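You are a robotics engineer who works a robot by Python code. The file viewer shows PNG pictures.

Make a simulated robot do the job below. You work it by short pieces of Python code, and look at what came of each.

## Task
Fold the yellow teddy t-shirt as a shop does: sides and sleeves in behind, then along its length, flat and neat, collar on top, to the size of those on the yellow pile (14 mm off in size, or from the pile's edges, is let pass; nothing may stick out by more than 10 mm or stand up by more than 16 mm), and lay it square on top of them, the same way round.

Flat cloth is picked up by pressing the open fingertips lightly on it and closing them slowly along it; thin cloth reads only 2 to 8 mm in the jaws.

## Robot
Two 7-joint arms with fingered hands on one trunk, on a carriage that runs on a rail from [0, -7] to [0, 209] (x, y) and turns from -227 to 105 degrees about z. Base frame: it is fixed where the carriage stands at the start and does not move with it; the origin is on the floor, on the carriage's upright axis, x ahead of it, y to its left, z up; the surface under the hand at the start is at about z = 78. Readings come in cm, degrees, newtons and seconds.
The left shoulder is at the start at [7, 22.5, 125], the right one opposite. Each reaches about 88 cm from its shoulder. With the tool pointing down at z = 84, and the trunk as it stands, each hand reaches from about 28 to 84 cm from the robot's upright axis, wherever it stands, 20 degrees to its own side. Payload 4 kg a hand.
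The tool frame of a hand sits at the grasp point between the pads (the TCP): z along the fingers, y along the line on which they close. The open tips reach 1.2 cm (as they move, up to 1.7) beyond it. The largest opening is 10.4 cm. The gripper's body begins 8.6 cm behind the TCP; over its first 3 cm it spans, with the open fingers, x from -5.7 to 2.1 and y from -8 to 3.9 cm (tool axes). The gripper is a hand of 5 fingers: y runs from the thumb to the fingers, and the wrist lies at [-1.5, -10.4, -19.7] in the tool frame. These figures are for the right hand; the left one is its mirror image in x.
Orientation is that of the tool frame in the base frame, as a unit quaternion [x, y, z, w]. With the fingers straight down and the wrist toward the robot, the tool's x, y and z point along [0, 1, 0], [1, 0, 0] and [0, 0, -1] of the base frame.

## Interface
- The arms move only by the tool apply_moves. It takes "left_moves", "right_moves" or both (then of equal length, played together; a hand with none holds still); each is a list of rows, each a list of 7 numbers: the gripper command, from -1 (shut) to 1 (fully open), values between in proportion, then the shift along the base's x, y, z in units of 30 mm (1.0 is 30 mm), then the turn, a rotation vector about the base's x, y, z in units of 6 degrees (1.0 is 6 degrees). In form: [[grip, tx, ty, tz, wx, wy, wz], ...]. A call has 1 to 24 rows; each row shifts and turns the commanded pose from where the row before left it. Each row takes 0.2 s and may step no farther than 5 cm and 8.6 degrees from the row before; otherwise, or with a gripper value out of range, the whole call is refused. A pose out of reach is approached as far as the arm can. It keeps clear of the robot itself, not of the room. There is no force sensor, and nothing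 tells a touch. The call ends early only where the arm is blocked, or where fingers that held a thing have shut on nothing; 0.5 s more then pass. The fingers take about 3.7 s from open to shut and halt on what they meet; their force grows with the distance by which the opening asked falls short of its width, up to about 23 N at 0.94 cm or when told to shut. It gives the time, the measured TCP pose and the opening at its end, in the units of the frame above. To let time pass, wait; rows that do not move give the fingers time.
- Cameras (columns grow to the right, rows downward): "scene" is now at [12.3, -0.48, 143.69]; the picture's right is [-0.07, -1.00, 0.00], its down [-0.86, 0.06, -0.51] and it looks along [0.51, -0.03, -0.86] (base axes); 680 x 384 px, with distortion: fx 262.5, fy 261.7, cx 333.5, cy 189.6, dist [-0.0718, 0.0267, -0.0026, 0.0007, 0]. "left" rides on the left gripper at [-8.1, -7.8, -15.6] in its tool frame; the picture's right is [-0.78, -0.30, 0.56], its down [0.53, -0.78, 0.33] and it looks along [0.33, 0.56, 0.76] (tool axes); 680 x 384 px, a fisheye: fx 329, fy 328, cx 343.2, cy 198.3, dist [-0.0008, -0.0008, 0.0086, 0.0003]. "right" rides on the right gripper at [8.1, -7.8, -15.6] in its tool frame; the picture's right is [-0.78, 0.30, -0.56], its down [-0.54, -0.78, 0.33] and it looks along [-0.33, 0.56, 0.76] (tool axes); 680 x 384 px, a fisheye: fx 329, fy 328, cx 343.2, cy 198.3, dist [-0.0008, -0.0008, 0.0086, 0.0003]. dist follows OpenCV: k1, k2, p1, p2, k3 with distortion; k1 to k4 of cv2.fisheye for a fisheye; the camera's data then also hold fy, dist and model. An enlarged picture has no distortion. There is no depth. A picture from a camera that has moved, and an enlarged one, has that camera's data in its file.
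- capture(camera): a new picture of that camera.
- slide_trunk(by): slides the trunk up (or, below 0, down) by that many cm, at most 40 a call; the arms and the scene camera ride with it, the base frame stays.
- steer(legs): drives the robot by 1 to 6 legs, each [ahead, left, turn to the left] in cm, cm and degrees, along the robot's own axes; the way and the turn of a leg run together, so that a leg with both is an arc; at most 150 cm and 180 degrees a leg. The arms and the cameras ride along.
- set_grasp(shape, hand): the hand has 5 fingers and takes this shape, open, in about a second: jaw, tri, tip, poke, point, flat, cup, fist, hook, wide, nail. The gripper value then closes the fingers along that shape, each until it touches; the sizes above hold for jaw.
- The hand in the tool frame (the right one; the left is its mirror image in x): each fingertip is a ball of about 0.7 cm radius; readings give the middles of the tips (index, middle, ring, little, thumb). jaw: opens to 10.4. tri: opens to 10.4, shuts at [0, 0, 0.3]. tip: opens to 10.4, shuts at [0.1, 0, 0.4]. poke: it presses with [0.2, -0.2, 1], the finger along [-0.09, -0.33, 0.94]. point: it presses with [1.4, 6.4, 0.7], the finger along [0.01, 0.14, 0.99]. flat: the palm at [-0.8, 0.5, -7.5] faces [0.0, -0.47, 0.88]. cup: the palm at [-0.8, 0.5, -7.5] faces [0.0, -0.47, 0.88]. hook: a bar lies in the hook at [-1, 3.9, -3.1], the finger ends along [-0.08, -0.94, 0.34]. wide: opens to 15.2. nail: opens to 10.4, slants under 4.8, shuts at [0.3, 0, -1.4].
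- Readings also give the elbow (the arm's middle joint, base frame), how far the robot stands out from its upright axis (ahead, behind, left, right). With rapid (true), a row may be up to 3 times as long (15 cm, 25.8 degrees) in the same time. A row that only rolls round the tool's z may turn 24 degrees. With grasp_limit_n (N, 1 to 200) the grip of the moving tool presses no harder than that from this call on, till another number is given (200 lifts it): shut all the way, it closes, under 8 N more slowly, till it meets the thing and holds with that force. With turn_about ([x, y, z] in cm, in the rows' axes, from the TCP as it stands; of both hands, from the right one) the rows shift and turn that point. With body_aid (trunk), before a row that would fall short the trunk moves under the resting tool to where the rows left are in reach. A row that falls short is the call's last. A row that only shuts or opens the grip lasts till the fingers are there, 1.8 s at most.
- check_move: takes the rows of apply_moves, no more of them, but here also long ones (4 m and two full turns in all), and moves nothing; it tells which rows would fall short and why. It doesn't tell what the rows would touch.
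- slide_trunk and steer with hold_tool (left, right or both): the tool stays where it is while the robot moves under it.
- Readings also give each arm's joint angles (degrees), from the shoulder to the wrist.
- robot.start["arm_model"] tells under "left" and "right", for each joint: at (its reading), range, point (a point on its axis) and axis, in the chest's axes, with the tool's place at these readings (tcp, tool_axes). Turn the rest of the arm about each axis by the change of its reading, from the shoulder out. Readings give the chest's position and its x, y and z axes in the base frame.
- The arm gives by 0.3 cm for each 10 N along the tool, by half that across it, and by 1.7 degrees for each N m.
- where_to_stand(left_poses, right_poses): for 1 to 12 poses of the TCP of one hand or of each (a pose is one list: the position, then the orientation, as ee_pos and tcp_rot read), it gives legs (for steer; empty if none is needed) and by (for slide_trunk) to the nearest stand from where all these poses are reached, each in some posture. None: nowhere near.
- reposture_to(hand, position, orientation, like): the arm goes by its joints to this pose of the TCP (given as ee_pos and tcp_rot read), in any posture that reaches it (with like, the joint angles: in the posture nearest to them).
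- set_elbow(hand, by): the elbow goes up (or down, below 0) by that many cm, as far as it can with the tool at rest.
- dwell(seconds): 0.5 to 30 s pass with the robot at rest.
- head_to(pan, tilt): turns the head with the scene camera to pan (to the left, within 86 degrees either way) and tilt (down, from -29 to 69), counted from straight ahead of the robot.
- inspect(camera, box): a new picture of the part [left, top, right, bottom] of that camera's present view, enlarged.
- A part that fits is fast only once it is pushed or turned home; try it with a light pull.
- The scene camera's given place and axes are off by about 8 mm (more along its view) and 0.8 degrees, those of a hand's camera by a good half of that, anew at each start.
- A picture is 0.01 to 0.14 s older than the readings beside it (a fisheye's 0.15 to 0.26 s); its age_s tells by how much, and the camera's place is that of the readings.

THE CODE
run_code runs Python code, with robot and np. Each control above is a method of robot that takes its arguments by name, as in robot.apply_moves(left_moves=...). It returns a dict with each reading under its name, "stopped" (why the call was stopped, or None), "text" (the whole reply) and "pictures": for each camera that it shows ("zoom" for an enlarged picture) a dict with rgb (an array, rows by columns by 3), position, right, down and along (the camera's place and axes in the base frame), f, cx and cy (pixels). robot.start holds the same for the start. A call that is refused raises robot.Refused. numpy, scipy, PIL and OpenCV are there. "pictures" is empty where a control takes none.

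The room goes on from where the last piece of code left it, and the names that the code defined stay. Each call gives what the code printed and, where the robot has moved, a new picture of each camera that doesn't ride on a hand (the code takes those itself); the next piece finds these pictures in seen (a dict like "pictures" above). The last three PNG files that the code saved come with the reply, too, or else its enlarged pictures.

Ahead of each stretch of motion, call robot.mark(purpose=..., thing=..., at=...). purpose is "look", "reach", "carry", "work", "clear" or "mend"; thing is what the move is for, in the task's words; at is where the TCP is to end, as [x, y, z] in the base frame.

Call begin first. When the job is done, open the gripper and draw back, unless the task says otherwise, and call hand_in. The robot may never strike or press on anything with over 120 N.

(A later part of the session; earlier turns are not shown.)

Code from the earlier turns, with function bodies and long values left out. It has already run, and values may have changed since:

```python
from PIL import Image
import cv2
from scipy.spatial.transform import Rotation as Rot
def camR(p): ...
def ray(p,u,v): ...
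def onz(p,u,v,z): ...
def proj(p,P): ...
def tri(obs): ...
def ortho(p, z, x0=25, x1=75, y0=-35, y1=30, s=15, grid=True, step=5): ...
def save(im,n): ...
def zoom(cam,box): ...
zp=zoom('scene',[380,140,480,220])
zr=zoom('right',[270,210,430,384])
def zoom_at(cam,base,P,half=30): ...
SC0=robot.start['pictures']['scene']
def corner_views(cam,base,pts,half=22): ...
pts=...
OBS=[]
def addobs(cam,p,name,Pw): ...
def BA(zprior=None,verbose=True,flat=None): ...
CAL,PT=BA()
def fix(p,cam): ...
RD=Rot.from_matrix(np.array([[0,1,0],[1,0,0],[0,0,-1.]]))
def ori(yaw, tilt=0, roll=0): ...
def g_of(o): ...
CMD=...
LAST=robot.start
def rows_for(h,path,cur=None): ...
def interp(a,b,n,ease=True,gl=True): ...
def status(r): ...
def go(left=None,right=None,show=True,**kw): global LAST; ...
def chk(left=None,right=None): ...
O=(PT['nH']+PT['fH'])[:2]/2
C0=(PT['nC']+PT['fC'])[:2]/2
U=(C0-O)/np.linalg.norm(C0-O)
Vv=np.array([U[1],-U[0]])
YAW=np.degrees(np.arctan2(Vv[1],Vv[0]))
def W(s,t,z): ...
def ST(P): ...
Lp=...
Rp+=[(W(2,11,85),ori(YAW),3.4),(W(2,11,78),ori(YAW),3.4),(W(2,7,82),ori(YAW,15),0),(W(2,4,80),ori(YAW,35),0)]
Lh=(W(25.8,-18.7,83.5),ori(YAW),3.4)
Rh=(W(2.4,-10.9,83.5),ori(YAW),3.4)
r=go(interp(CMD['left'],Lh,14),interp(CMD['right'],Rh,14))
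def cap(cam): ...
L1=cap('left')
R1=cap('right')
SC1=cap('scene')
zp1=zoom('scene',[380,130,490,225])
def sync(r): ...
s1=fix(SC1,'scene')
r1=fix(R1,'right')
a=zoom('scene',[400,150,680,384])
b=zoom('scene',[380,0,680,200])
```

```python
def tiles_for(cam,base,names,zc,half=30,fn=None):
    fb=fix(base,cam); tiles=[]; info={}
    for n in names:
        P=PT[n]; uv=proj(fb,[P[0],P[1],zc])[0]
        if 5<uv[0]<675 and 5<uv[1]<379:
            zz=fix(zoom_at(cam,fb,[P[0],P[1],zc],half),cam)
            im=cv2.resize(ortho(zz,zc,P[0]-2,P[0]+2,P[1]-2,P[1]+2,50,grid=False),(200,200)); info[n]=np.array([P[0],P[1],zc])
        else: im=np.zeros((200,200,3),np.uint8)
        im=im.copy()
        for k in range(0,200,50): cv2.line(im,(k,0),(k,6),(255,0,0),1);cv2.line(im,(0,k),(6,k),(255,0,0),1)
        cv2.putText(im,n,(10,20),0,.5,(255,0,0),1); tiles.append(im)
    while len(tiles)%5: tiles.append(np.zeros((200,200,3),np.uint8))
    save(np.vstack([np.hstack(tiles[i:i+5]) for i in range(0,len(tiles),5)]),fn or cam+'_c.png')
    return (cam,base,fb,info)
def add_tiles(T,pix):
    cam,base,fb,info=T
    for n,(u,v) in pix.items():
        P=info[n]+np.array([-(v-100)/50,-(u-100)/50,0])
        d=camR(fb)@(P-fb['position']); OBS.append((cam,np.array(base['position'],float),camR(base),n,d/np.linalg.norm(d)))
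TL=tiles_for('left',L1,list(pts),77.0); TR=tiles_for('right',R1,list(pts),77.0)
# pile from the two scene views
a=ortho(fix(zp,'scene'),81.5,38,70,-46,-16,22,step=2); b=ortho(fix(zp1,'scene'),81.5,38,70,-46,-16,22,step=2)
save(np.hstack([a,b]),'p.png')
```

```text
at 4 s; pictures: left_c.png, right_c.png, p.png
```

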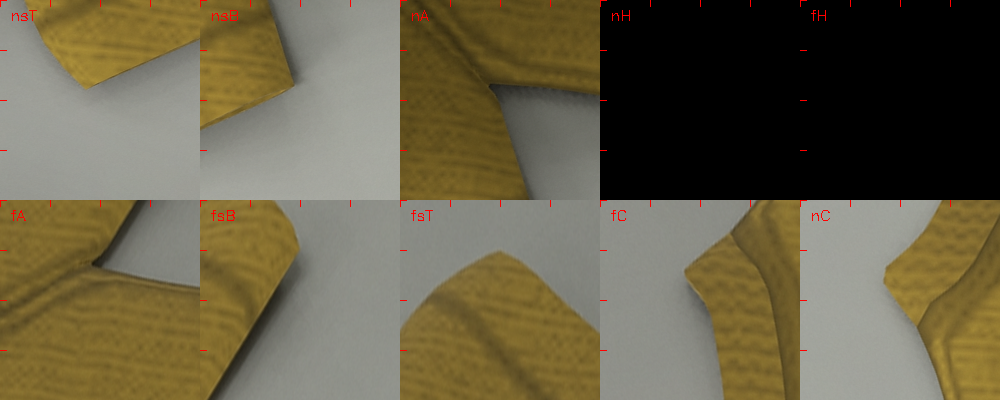

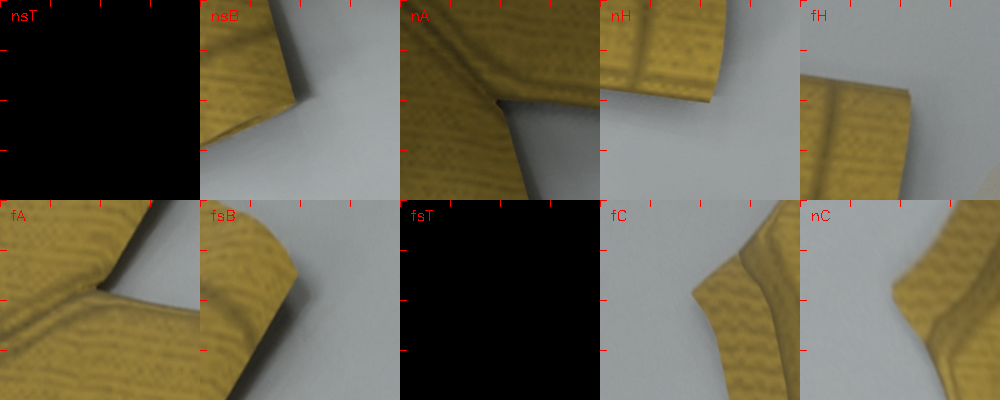

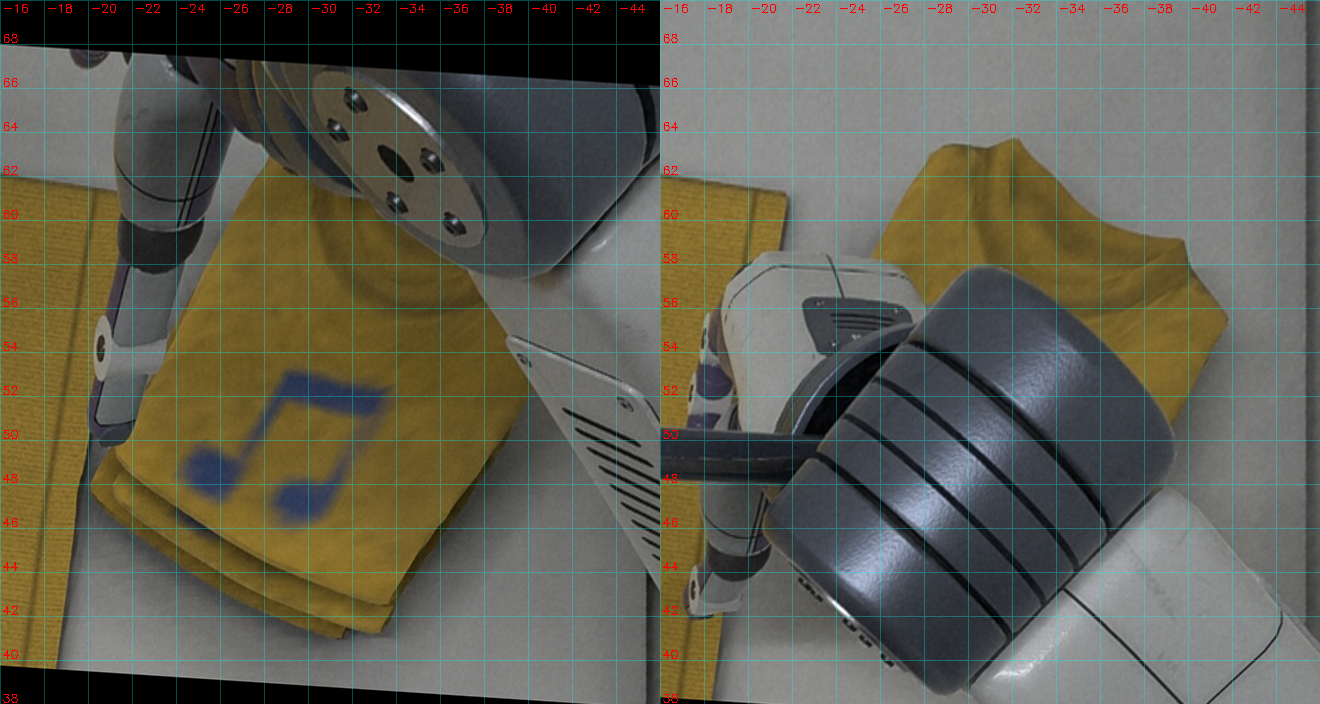

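```python
add_tiles(TL,dict(nsT=(87,88),nsB=(95,86),nA=(90,86),fA=(92,64),fsB=(100,49),fsT=(100,51),fC=(84,72),nC=(84,80)))
add_tiles(TR,dict(nsB=(97,101),nA=(97,102),nH=(110,102),fH=(108,91),fA=(97,88),fsB=(99,76),fC=(92,93),nC=(92,96)))
CAL,PT=BA()
def frame():
    global O,C0,U,Vv,YAW
    O=(PT['nH']+PT['fH'])[:2]/2; C0=(PT['nC']+PT['fC'])[:2]/2
    U=(C0-O)/np.linalg.norm(C0-O); Vv=np.array([U[1],-U[0]]); YAW=np.degrees(np.arctan2(Vv[1],Vv[0]))
    print(O,YAW,{n:ST(P).round(1).tolist() for n,P in PT.items()})
frame()
zs=fix(zp,'scene'); zrr=fix(zr,'right')
for n,a_,b_ in (('top nl',(173,232),(184,272)),('top nr',(412,322),(408,614)),('mid nr',(411,342),(384,625)),('bot nl',(158,253),(142,267)),('note',(247,241),(275,355))):
    X,e=tri([(zs,*a_),(zrr,*b_)]); print(n,X.round(2),np.round(e,2),ST(X).round(1))
a=zoom('left',[560,0,680,70]); save(a['rgb'],'a.png')
```

```text
cost 18.604744014311304 z 78.05099647081823 0.22982450803830012
scene [ 0.3  -0.32  0.39] [-0.2  -0.29  0.1 ]
left [ 0.4   0.25 -0.06] [ 0.15 -0.15 -0.25]
right [-0.14 -0.5  -0.71] [0.02 0.33 0.03]
fA [67.13 -2.23 78.  ] [0.22 0.2  0.24]
fC [60.31 14.14 77.99] [0.21 0.19 0.24]
fH [ 63.94 -22.55  78.  ] [0.23 0.22 0.24]
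fsB [70.42 -4.41 78.16] [0.23 0.21 0.24]
fsT [75.93  2.03 78.09] [0.23 0.22 0.24]
nA [40.05  1.79 77.95] [0.19 0.17 0.24]
nC [51.23 15.49 77.98] [0.2  0.18 0.24]
nH [ 37.3  -18.73  78.11] [0.19 0.2  0.25]
nsB [36.41  0.63 78.15] [0.18 0.17 0.24]
nsT [32.92  8.49 78.08] [0.18 0.16 0.24]
[ 50.61938211 -20.63990803] -8.267924957498483 {'fA': [20.6, 13.7], 'fC': [35.8, 4.6], 'fH': [0.0, 13.5], 'fsB': [18.9, 17.3], 'fsT': [26.1, 21.8], 'nA': [20.7, -13.7], 'nC': [35.8, -4.6], 'nH': [-0.0, -13.5], 'nsB': [19.0, -17.1], 'nsT': [26.3, -21.7]}
top nl [ 48.96 -20.75  82.25] [0.02 0.02] [-0.4 -1.6]
top nr [ 42.26 -32.97  82.33] [0.05 0.05] [-13.4  -6.5]
mid nr [ 41.87 -33.47  80.53] [0.04 0.04] [-14.   -6.8]
bot nl [ 49.47 -20.59  78.94] [0.02 0.02] [-0.1 -1.1]
note [ 47.73 -24.7   82.87] [0.03 0.03] [-4.4 -2.3]
at 4 s; pictures: a.png
```

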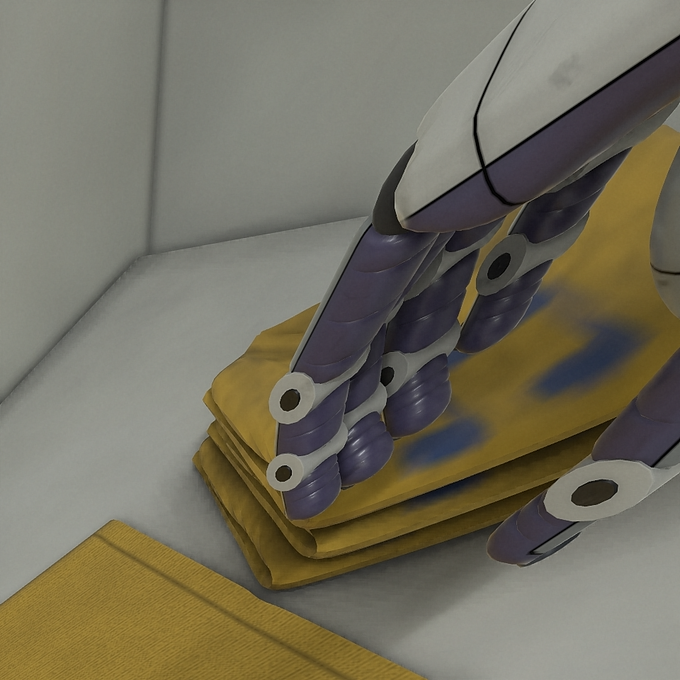

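```python
robot.mark(purpose='mend',thing='room for the right elbow beside the wall',at=[43.3,13.1,92.9])
r=robot.steer(legs=[[0,12,-15]]); LAST=r
print(r['text']); sync(r)
L2=cap('left');R2=cap('right');SC2=cap('scene')
im=L2['rgb'].copy(); T=Rot.from_quat(r['left_tcp_rot'])
for f in r['left_fingertips']:
    uv=proj(fix(L2,'left'),T.apply(f)+r['left_ee_pos'])[0]; cv2.circle(im,(int(uv[0]),int(uv[1])),3,(0,255,0),-1)
save(im,'a.png')
im=R2['rgb'].copy(); T=Rot.from_quat(r['right_tcp_rot'])
for f in r['right_fingertips']:
    uv=proj(fix(R2,'right'),T.apply(f)+r['right_ee_pos'])[0]; cv2.circle(im,(int(uv[0]),int(uv[1])),3,(0,255,0),-1)
save(im,'b.png')
save(ortho(fix(SC2,'scene'),78,25,80,-45,25,12),'c.png')
```

```text
time_s: 5.8
left_ee_pos: [43.28, 13.06, 92.86]
left_tcp_rot: [0.82, 0.572, -0.001, -0.001]
left_opening: 4.86
left_shape: jaw
left_fingertips: [[-0.59, 3.2, 0.42], [1.11, 3.21, 0.45], [2.7, 3.15, 0.02], [4.23, 3.37, -1.21], [0.04, -3.15, 0.28]]
left_joint angles: [38.5, 44.5, -64.0, 136.3, 20.6, -92.2, 68.3]
left_elbow: [34.5, 49.2, 105.69]
right_ee_pos: [36.94, -14.59, 89.47]
right_tcp_rot: [0.82, 0.573, -0.001, -0.003]
right_opening: 4.8
right_shape: jaw
right_fingertips: [[0.61, 3.08, 0.45], [-1.1, 3.11, 0.29], [-2.65, 3.15, -0.05], [-4.28, 3.38, -1.16], [-0.09, -3.21, 0.31]]
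right_joint angles: [15.8, 38.0, -42.6, 132.6, 8.9, -93.5, 58.1]
right_elbow: [4.4, -33.2, 98.9]
trunk travel left (down, up): [-74.6, 19.4]
robot x, y, heading: [0.01, 12.07, -14.9]
stands out: [49.0, 69.0, 215.0, 50.0]
chest position: [0.04, 11.96, 125.07]
chest axes: [[0.9658, -0.2592, 0.0003], [0.2592, 0.9658, -0.001], [0.0, 0.001, 1.0]]
head pan, tilt: [-3.8, 59.1]
at 6 s; pictures: scene, a.png, b.png, c.png
```

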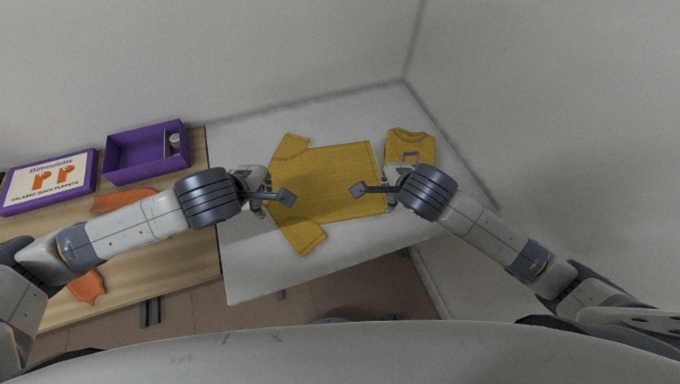

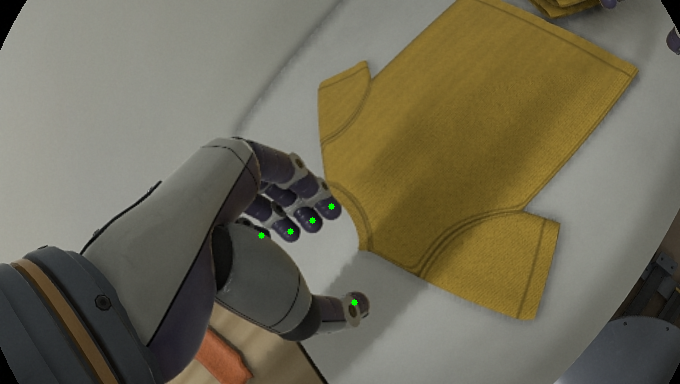

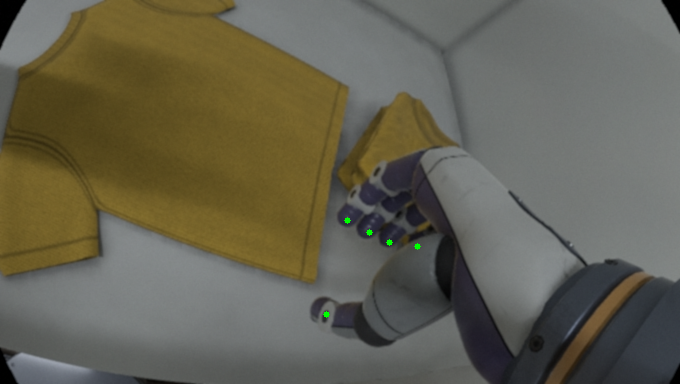

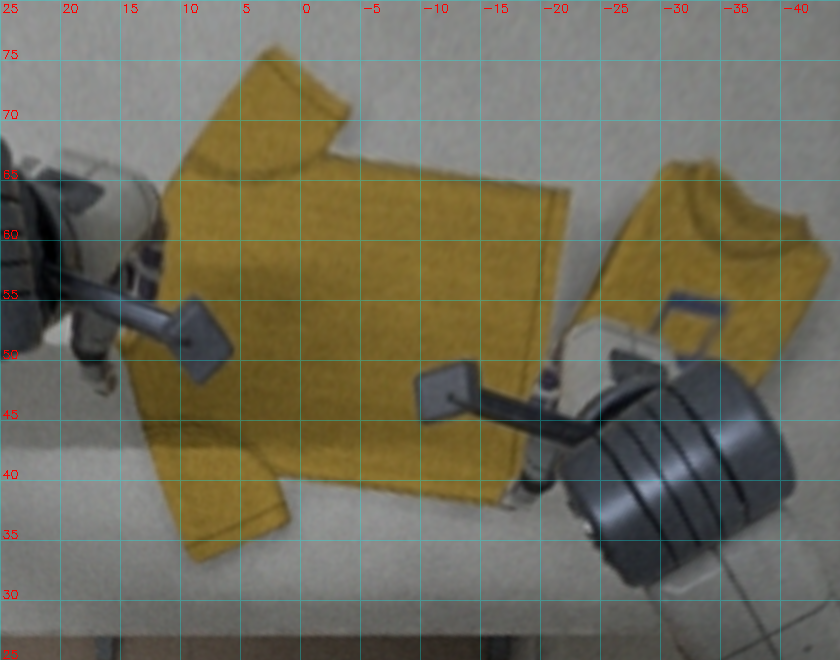

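```python
CMD['left'][2]=CMD['right'][2]=4.85
Lh=(W(25.3,-18.3,81.5),ori(YAW-5),3.4); Rh=(W(5.8,-10.7,81.5),ori(YAW+5),3.4)
pl=interp(CMD['left'],Lh,9,gl=False); pr=interp(CMD['right'],Rh,9,gl=False)
c=chk(pl,pr)
if 'every row is in reach' in c['text']:
    robot.mark(purpose='reach',thing='near sleeve and near side of the yellow t-shirt',at=W(25.3,-18.3,79).tolist())
    r=go(pl,pr); print(r['stands out'],r['chest position'])
    L3=cap('left');R3=cap('right')
    save(L3['rgb'],'a.png');save(R3['rgb'],'b.png')
```

```text
every row is in reach
left fingertips at the last pose, as now bent (base frame): [[39.1, 5.6, 81.1], [39.5, 7.3, 81.1], [39.9, 8.8, 81.5], [40.4, 10.2, 82.7], [33.0, 7.7, 81.2]]
right fingertips at the last pose, as now bent (base frame): [[44.0, -13.0, 81.1], [43.9, -14.7, 81.1], [43.9, -16.3, 81.5], [44.0, -17.9, 82.7], [37.7, -13.3, 81.2]]
t 8.1 stopped None
left [36.11, 6.93, 81.47] err [-0.04 -0.1  -0.03] [ 0.1  0.1 -0.1] open 3.48 elbow [30.0, 42.4, 97.8]
    tips [[-0.61, 2.36, 0.39], [1.18, 2.48, 0.43], [2.72, 2.49, 0.03], [4.19, 2.7, -1.19], [0.05, -2.38, 0.29]] z [81.08, 81.04, 81.44, 82.66, 81.18]
right [40.89, -13.44, 81.47] err [ 0.03 -0.08 -0.03] [ 0.   0.2 -0.1] open 3.3 elbow [4.6, -33.2, 99.0]
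    tips [[0.6, 2.41, 0.37], [-1.13, 2.51, 0.44], [-2.77, 2.45, 0.06], [-4.27, 2.51, -1.19], [-0.11, -2.56, 0.26]] z [81.09, 81.02, 81.4, 82.65, 81.22]
[52.0, 69.0, 215.0, 50.0] [0.05, 11.87, 125.1]
at 8 s; pictures: scene, a.png, b.png
```

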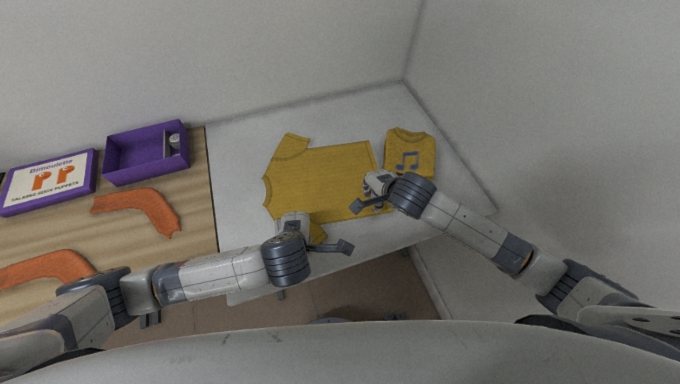

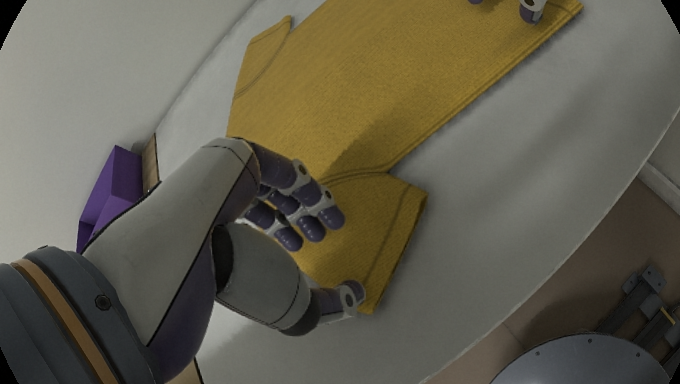

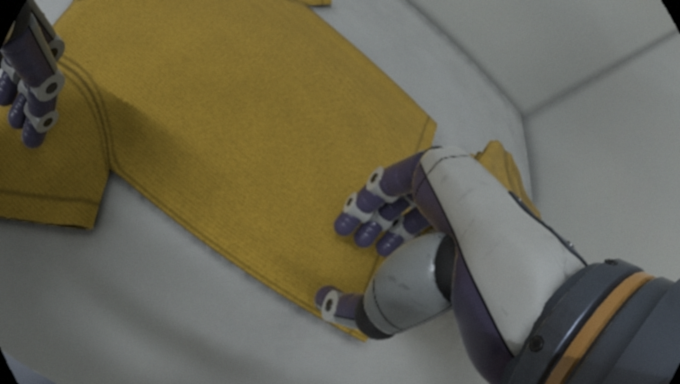

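```python
SC3=cap('scene')
TL=tiles_for('left',L3,['nsT','nsB','nA','fsB','fsT'],78.05,40,'l.png'); TR=tiles_for('right',R3,['nsB','nA','nH','fH','fA'],78.05,40,'r.png')
TS=tiles_for('scene',SC3,list(pts),78.05,22,'s.png')
ims=[np.array(Image.open(n)) for n in('l.png','r.png','s.png')]; save(np.vstack(ims),'a.png')
zp3=zoom('scene',[365,115,465,195]); save(zp3['rgb'],'b.png')
save(ortho(fix(zp3,'scene'),82.3,38,68,-46,-16,25,step=2),'c.png')
```

```text
at 8 s; pictures: a.png, b.png, c.png
```

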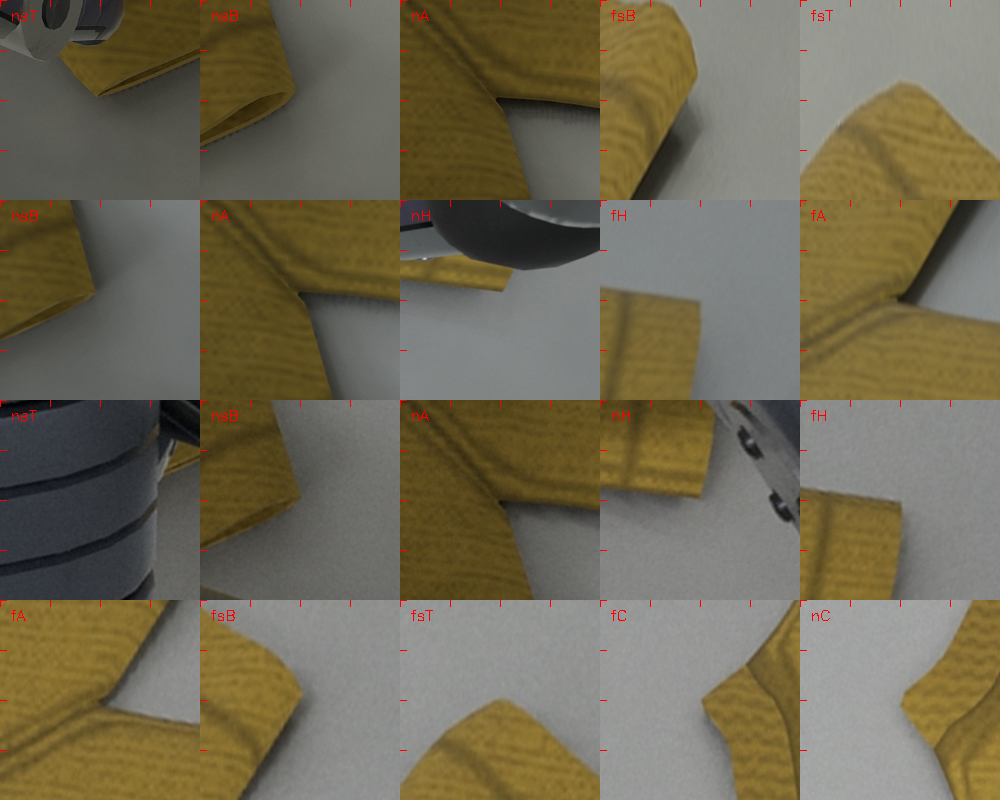

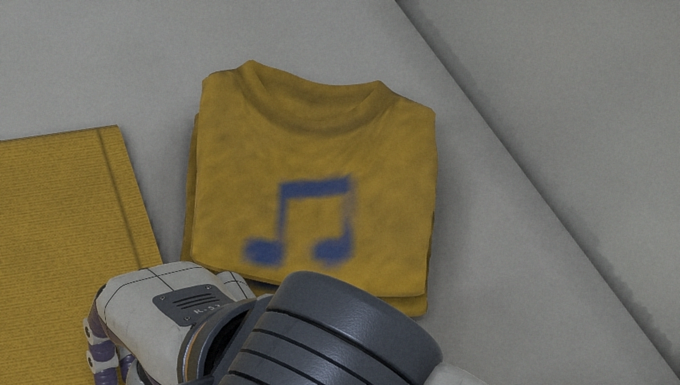

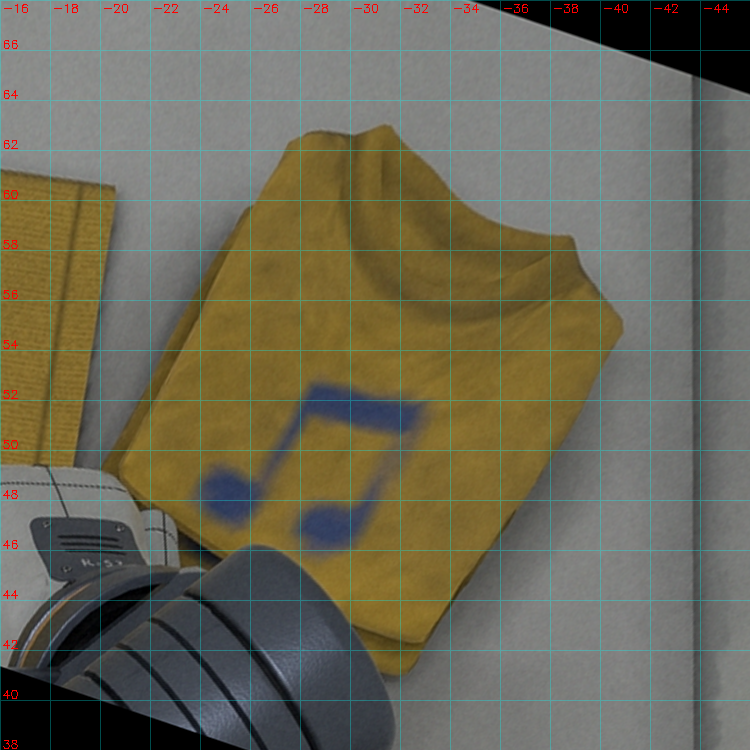

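```python
add_tiles(TL,dict(nsT=(97,97),nsB=(94,93),nA=(96,99),fsT=(102,82)))
add_tiles(TR,dict(nsB=(94,93),nA=(99,93),nH=(102,91),fH=(100,102),fA=(98,100)))
add_tiles(TS,dict(nsB=(101,97),nA=(99,102),nH=(101,98),fH=(101,103),fA=(101,103),fsB=(102,93),fsT=(101,98),fC=(102,101),nC=(101,104)))
CAL,PT=BA(); frame()
def at(h,dz=0,d=(0,0),o=None,z=None):
    p=CMD[h][0]+np.array([d[0],d[1],dz]); 
    if z is not None: p[2]=z
    return (p,CMD[h][1],CMD[h][2] if o is None else o)
robot.mark(purpose='reach',thing='near sleeve and near side of the yellow t-shirt',at=W(25.3,-18.3,79).tolist())
r=go(interp(CMD['left'],at('left',z=79.15),5),interp(CMD['right'],at('right',z=79.15),5))
a=zoom('left',[250,170,450,340]); b=zoom('right',[260,180,460,350]); save(np.hstack([a['rgb'],b['rgb']]),'a.png')
```

```text
cost 42.025563757538094 z 78.26967928050706 0.21132404211176492
scene [ 0.24 -0.21  0.5 ] [-0.32 -0.28 -0.11]
left [ 0.29  0.24 -0.13] [ 0.07 -0.19 -0.33]
right [-0.27 -0.4  -0.87] [-0.05  0.15 -0.28]
fA [67.06 -2.23 78.2 ] [0.13 0.14 0.22]
fC [60.3  14.12 78.19] [0.12 0.13 0.22]
fH [ 63.81 -22.55  78.14] [0.15 0.15 0.22]
fsB [70.36 -4.42 78.34] [0.14 0.15 0.22]
fsT [75.85  1.98 78.32] [0.14 0.15 0.22]
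nA [40.03  1.86 78.25] [0.11 0.11 0.21]
nC [51.23 15.49 78.17] [0.11 0.12 0.22]
nH [ 37.22 -18.51  78.31] [0.12 0.12 0.22]
nsB [36.4   0.74 78.48] [0.1  0.11 0.21]
nsT [32.95  8.54 78.31] [0.1  0.1  0.22]
[ 50.51819415 -20.53155022] -8.44735800477843 {'fA': [20.5, 13.7], 'fC': [35.7, 4.6], 'fH': [-0.0, 13.4], 'fsB': [18.9, 17.3], 'fsT': [26.0, 21.8], 'nA': [20.6, -13.7], 'nC': [35.7, -4.6], 'nH': [0.0, -13.4], 'nsB': [19.0, -17.1], 'nsT': [26.2, -21.6]}
t 9.4 stopped None
left [36.11, 6.94, 79.34] err [-0.04 -0.09  0.19] [-0.  -0.  -0.1] open 3.48 elbow [29.3, 42.7, 97.5]
    tips [[-0.61, 2.36, 0.39], [1.18, 2.48, 0.43], [2.72, 2.49, 0.03], [4.19, 2.7, -1.19], [0.05, -2.38, 0.29]] z [78.95, 78.91, 79.31, 80.53, 79.05]
right [40.9, -13.45, 79.28] err [ 0.04 -0.09  0.13] [-0.  -0.2 -0.1] open 3.3 elbow [4.1, -32.7, 98.5]
    tips [[0.6, 2.41, 0.37], [-1.15, 2.39, 0.41], [-2.77, 2.45, 0.06], [-4.27, 2.51, -1.19], [-0.11, -2.56, 0.26]] z [78.92, 78.88, 79.23, 80.48, 79.01]
at 10 s; pictures: scene, a.png
```

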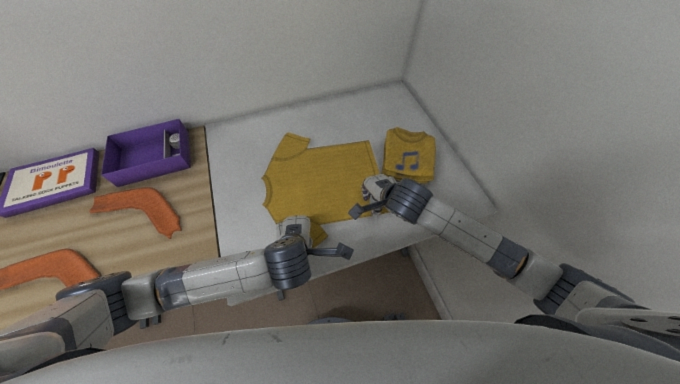

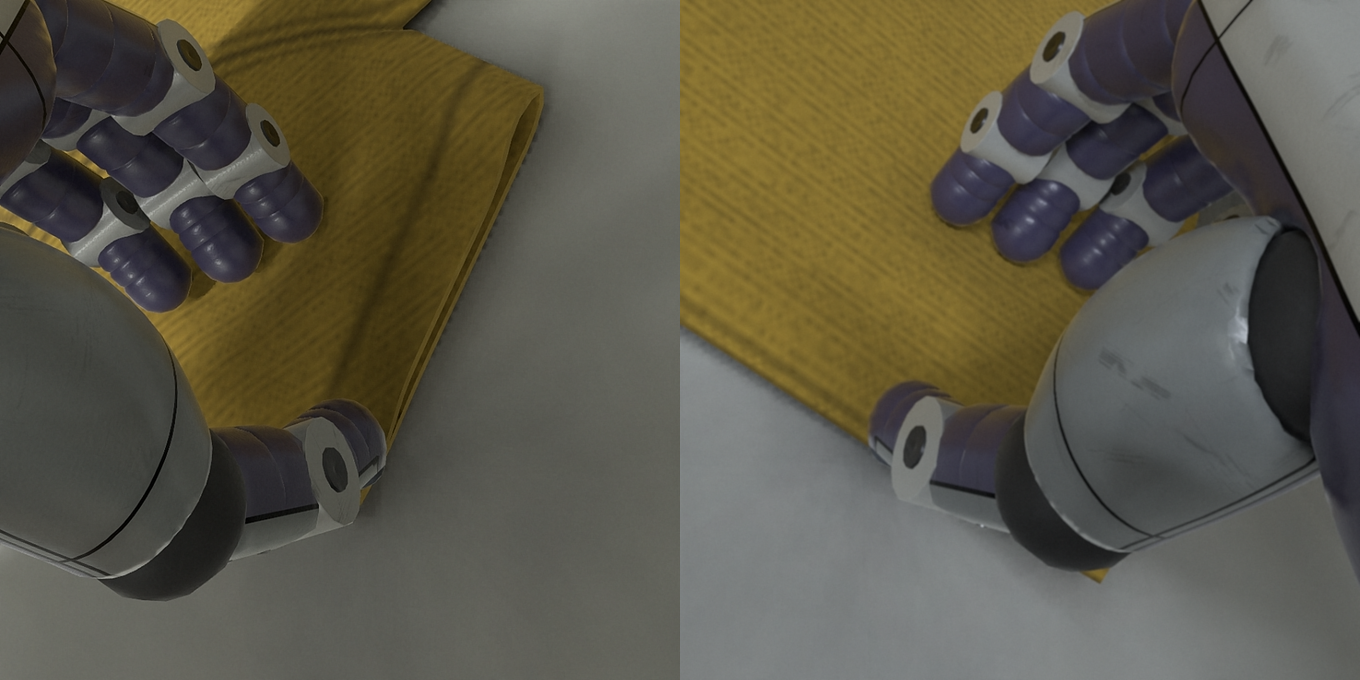

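```python
def close_path(h,yaw,side,o0,n=8,tilt=2,end=0.6,z=None,tilt0=0):
    # side=+1: fingers stay, thumb travels; -1: thumb stays; 0: both travel
    p0=CMD[h][0].copy(); d=np.array([np.cos(np.radians(yaw)),np.sin(np.radians(yaw)),0]); out=[]
    if z is not None: p0[2]=z
    for i in range(1,n+1):
        o=o0*(1-i/n); out.append((p0+d*side*(o0-max(o,end))/2,ori(yaw,tilt0+tilt),o))
    out+= [out[-1]]*2
    return out
robot.mark(purpose='work',thing='pinch the near sleeve and near side of the yellow t-shirt',at=W(25.3,-16.9,79.15).tolist())
r=go(close_path('left',YAW-5,1,3.4),close_path('right',YAW+5,1,3.4))
a=zoom('left',[250,170,450,340]); b=zoom('right',[260,180,460,350]); save(np.hstack([a['rgb'],b['rgb']]),'a.png')
save(np.vstack([cap('left')['rgb'],cap('right')['rgb']]),'b.png')
```

```text
t 12.4 stopped None
left [37.54, 6.62, 79.34] err [ 0.03 -0.08  0.19] [-0.1 -0.1  0.2] open 0.36 elbow [30.0, 42.6, 97.8]
    tips [[-0.81, 1.23, 0.51], [1.09, 0.65, 0.33], [2.71, 0.36, 0.0], [4.3, 0.51, -1.19], [-0.32, -0.12, 0.0]] z [78.88, 79.03, 79.35, 80.54, 79.34]
right [42.23, -13.44, 79.26] err [-0.03  0.01  0.11] [0.1 0.1 0.1] open 0.6 elbow [4.61, -32.3, 98.2]
    tips [[0.48, 1.19, 0.34], [-1.15, 0.94, 0.27], [-2.64, 0.56, 0.02], [-4.16, 0.69, -1.2], [0.09, -0.04, -0.08]] z [78.96, 79.02, 79.25, 80.47, 79.34]
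at 13 s; pictures: scene, a.png, b.png
```

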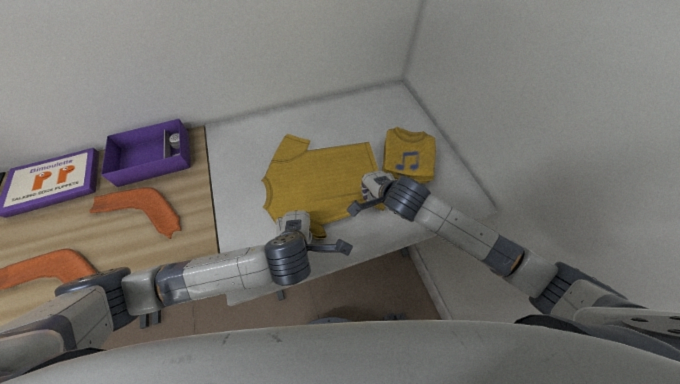

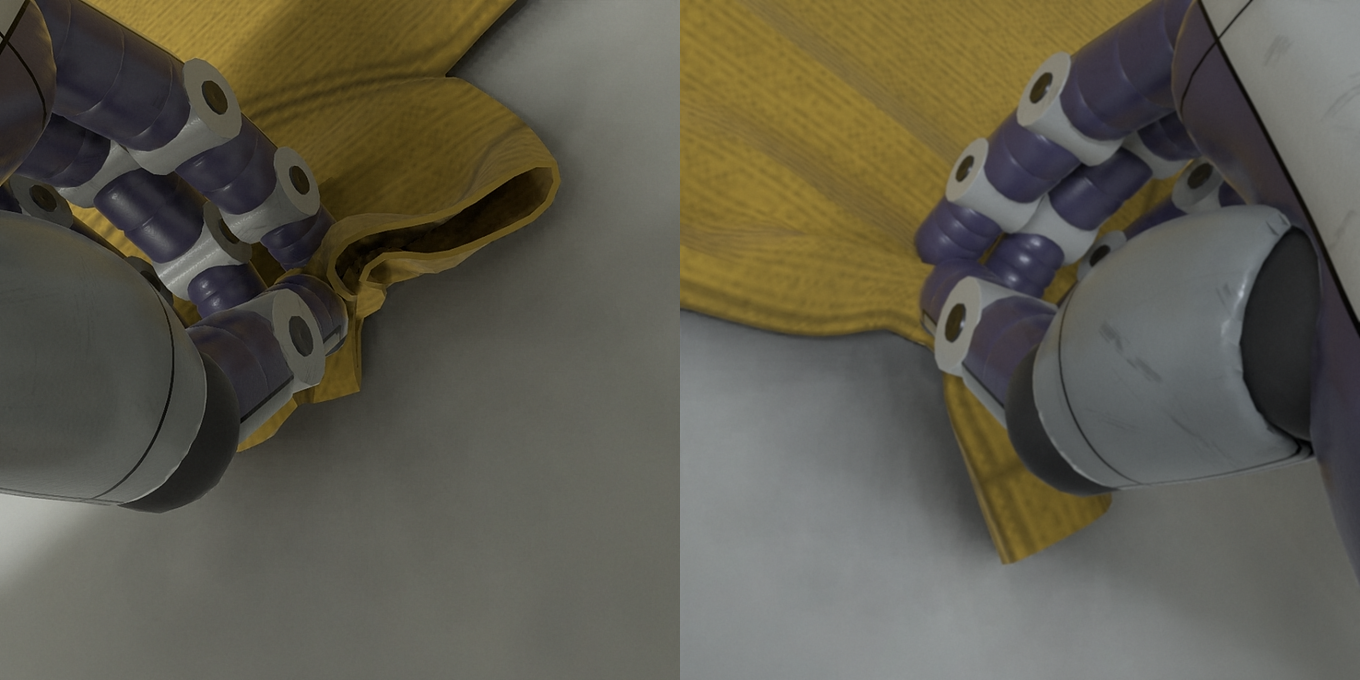

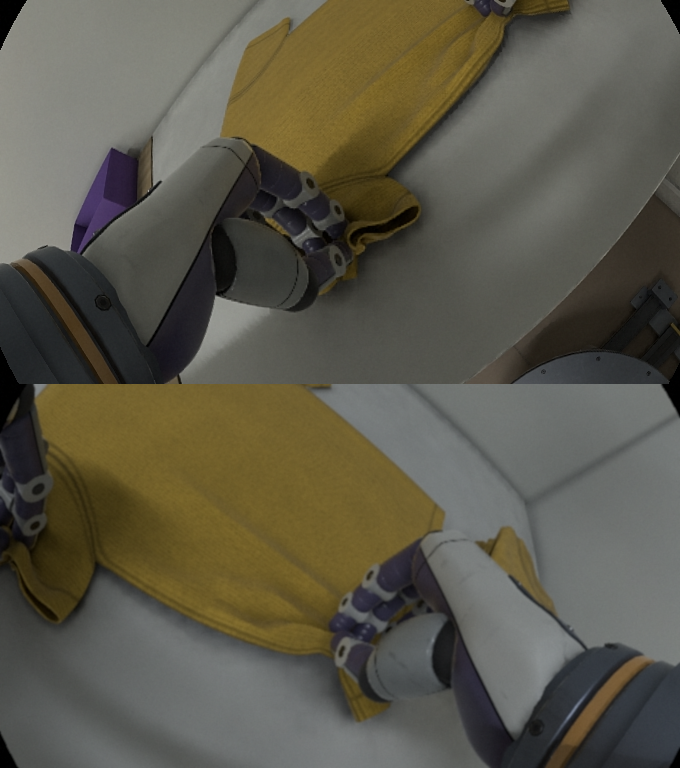

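```python
def rot_u(a): # rotation about the shirt's long axis; a>0 = fingers point to +t
    return Rot.from_rotvec(np.radians(-a)*np.array([U[0],U[1],0]))
def arc(s,t0,t1,z0,z1,H,r0,tilt1,f0,f1,n,tilt0=0):
    out=[]
    for i in range(1,n+1):
        f=f0+(f1-f0)*i/n; a=np.pi*f
        t=t0+(t1-t0)*(1-np.cos(a))/2; zz=z0+(z1-z0)*f+H*np.sin(a)
        out.append((W(s,t,zz),rot_u(tilt0+(tilt1-tilt0)*f)*r0,0))
    return out
sL,tL=ST(CMD['left'][0]); sR,tR=ST(CMD['right'][0]); rL0=CMD['left'][1]; rR0=CMD['right'][1]
print(sL,tL,sR,tR)
pl=arc(sL,tL,2.0,79.3,80.3,7.5,rL0,-37,0,0.5,8); pr=arc(sR,tR,-5.0,79.3,80.3,2.2,rR0,-37,0,0.5,8)
c=chk(pl,pr)
if 'every row is in reach' in c['text']:
    robot.mark(purpose='work',thing='fold the near side and sleeve of the yellow t-shirt in',at=W(sL,2,80.3).tolist())
    r=go(pl,pr)
    save(np.vstack([cap('left')['rgb'],cap('right')['rgb']]),'b.png')
    save(zoom('scene',[240,120,440,260])['rgb'],'a.png')
```

```text
25.028230241191423 -16.868461467203097 5.79616280602035 -9.207430735096471
every row is in reach
left fingertips at the last pose, as now bent (base frame): [[47.6, 4.2, 86.5], [47.5, 6.2, 86.8], [47.8, 7.8, 87.1], [48.7, 9.2, 88.2], [46.7, 4.9, 87.4]]
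right fingertips at the last pose, as now bent (base frame): [[45.4, -13.4, 81.3], [45.2, -15.0, 81.4], [44.7, -16.6, 81.8], [45.1, -18.1, 82.8], [44.4, -13.7, 82.1]]
t 14.7 stopped None
left [46.87, 5.26, 87.33] err [ 0.03 -0.06  0.03] [ 0.1  0.  -0.1] open 0.33 elbow [36.7, 38.9, 102.0]
    tips [[-0.81, 1.23, 0.51], [1.06, 0.48, 0.11], [2.65, 0.2, -0.07], [4.26, 0.6, -1.19], [-0.32, -0.12, 0.0]] z [86.51, 87.06, 87.27, 88.19, 87.37]
right [44.37, -13.79, 81.98] err [ 0.03 -0.04 -0.02] [ 0.1 -0.2  0.1] open 0.09 elbow [12.2, -31.6, 99.9]
    tips [[1.03, 0.26, 0.2], [-1.12, 0.39, 0.18], [-2.63, 0.25, -0.01], [-4.34, 0.53, -1.26], [0.03, 0.82, -0.44]] z [81.75, 81.67, 81.84, 82.91, 82.17]
at 15 s; pictures: scene, b.png, a.png
```

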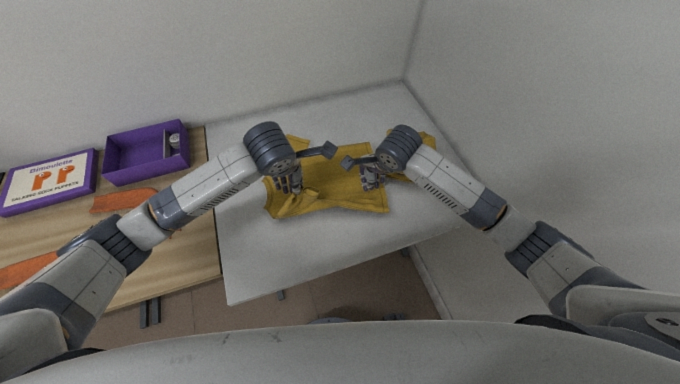

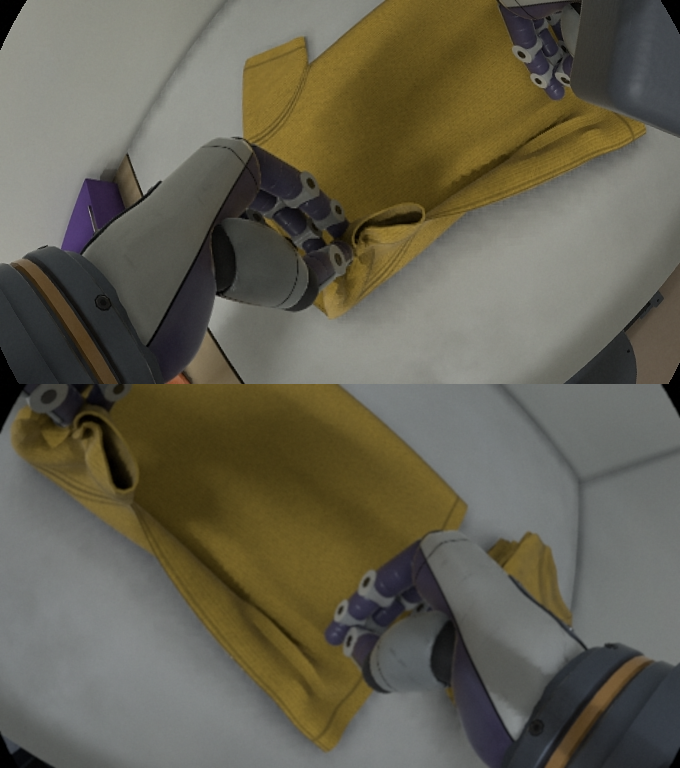

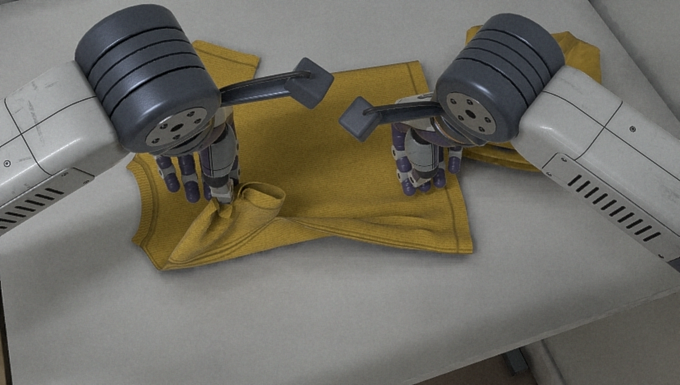

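```python
def orthoST(p,z,s0=-8,s1=40,t0=-24,t1=24,sc=18,step=2,lab=True):
    H=int((t1-t0)*sc);Wd=int((s1-s0)*sc)
    ts=t1-(np.arange(H)+.5)/sc; ss=s1-(np.arange(Wd)+.5)/sc
    T,S=np.meshgrid(ts,ss,indexing='ij')
    XY=O+S.ravel()[:,None]*U+T.ravel()[:,None]*Vv
    uv=proj(p,np.c_[XY,np.full(len(XY),z)]).astype(np.float32)
    im=cv2.remap(np.ascontiguousarray(p['rgb']),uv[:,0].reshape(H,Wd),uv[:,1].reshape(H,Wd),cv2.INTER_CUBIC)
    im=np.clip(im*1.3,0,255).astype(np.uint8)
    if lab:
        ov=im.copy()
        for t in range(int(np.ceil(t0/step))*step,int(t1)+1,step):
            r=int(round((t1-t)*sc)); cv2.line(ov,(0,r),(Wd,r),(0,255,255),1)
        for s in range(int(np.ceil(s0/step))*step,int(s1)+1,step):
            c=int(round((s1-s)*sc)); cv2.line(ov,(c,0),(c,H),(0,255,255),1)
        im=cv2.addWeighted(ov,.2,im,.8,0)
        for t in range(int(np.ceil(t0/step))*step,int(t1)+1,step): cv2.putText(im,str(t),(2,int((t1-t)*sc)+4),0,.38,(255,0,0),1)
        for s in range(int(np.ceil(s0/step))*step,int(s1)+1,step): cv2.putText(im,str(s),(int((s1-s)*sc)-6,12),0,.38,(255,0,0),1)
    return im
def zoomST(cam,s0,s1,t0,t1,z=78.5):
    base=fix(cap(cam),cam)
    uv=proj(base,[W(s,t,z) for s in(s0,(s0+s1)/2,s1) for t in(t0,(t0+t1)/2,t1)])
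    box=[int(max(0,uv[:,0].min())),int(max(0,uv[:,1].min())),int(min(680,uv[:,0].max())),int(min(384,uv[:,1].max()))]
    return fix(zoom(cam,box),cam)
zs=zoomST('scene',-4,38,-17,2); save(orthoST(zs,78.3,-6,40,-18,4,24),'a.png')
zr_=zoomST('right',-1,24,-15,-4); save(zr_['rgb'],'b.png')
zl_=zoomST('left',-1,24,-15,-4); save(zl_['rgb'],'c.png')
```

```text
at 15 s; pictures: a.png, b.png, c.png
```

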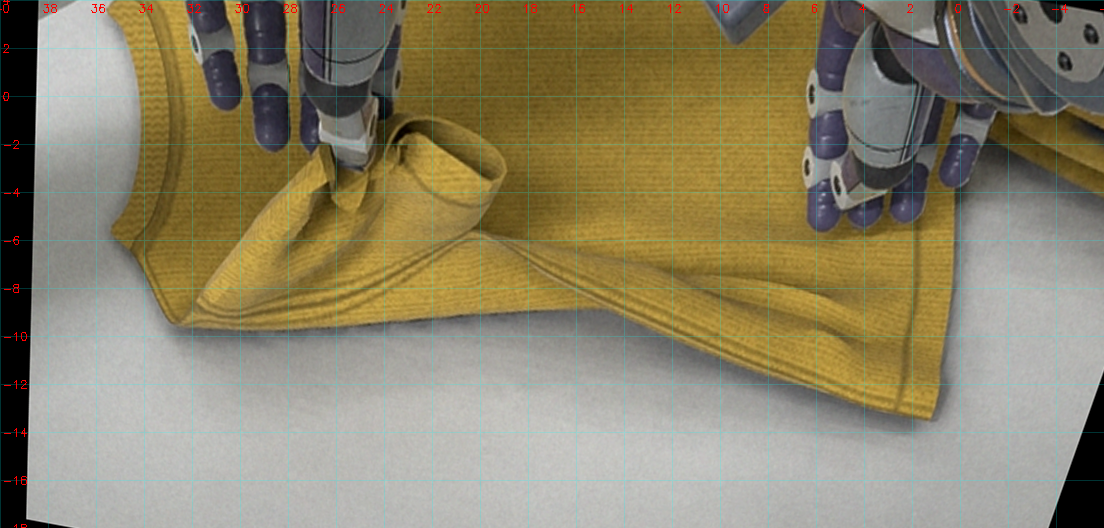

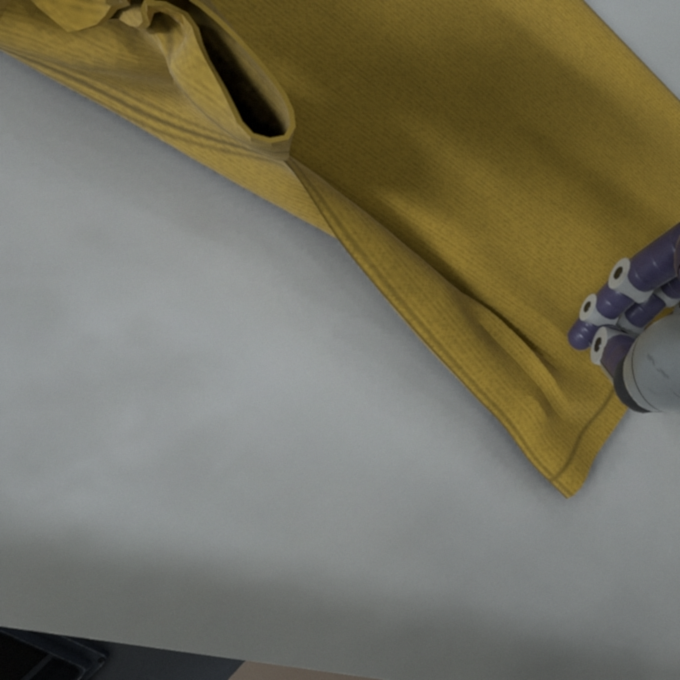

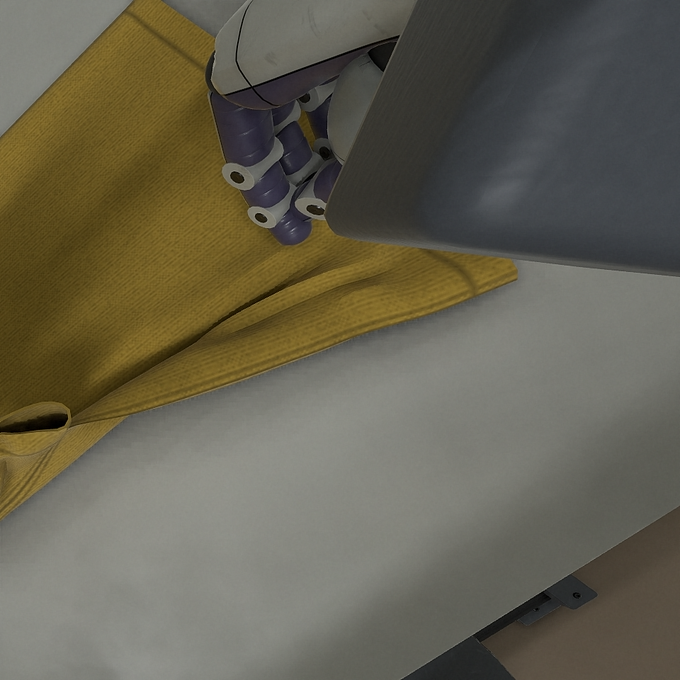

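```python
def curve_match(pa,ptsW,pb,poly):
    # ptsW: world points on rays of pa; poly: pixel polyline in pb
    poly=np.array(poly,float); dense=np.vstack([np.linspace(poly[i],poly[i+1],60) for i in range(len(poly)-1)])
    for P in ptsW:
        o=pa['position']; d=(P-o)/(P[2]-o[2]); zz=np.arange(77,90,.05); X=o+d*(zz-o[2])[:,None]
        uv=proj(pb,X); D=np.linalg.norm(uv[:,None]-dense[None],axis=2).min(1); k=D.argmin()
        print(ST(X[k]).round(1),round(zz[k],2),'px',round(D[k],1))
PW=[W(40-u/24,4-v/24,78.3) for u,v in((935,420),(850,408),(785,388),(720,362),(660,337),(605,310),(478,231))]
curve_match(zs,PW,zr_,[(568,497),(540,474),(500,425),(400,318),(335,238),(288,160)])
curve_match(zs,PW,zl_,[(517,281),(440,310),(350,338),(250,374),(130,415),(72,426)])
zs2=zoomST('scene',-10,40,-17,24); save(orthoST(zs2,78.3,-8,40,-18,24,20),'a.png')
```

```text
[  1.2 -13.7] 78.8 px 2.6
[  4.7 -13.1] 78.55 px 0.2
[  7.4 -12.3] 78.6 px 0.9
[ 10.2 -11.6] 79.35 px 0.8
[ 12.8 -11. ] 80.15 px 1.2
[ 15.1 -10.3] 81.05 px 0.4
[20.3 -8.3] 83.05 px 0.4
[  1.1 -13.6] 78.6 px 6.5
[  4.5 -12.9] 78.15 px 0.3
[  7.2 -12.1] 78.05 px 0.4
[ 10.1 -11.3] 78.85 px 0.5
[ 12.7 -10.7] 79.6 px 0.2
[ 15.1 -10.1] 80.6 px 0.9
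[20.3 -8.3] 83.1 px 1.2
at 15 s; pictures: a.png
```

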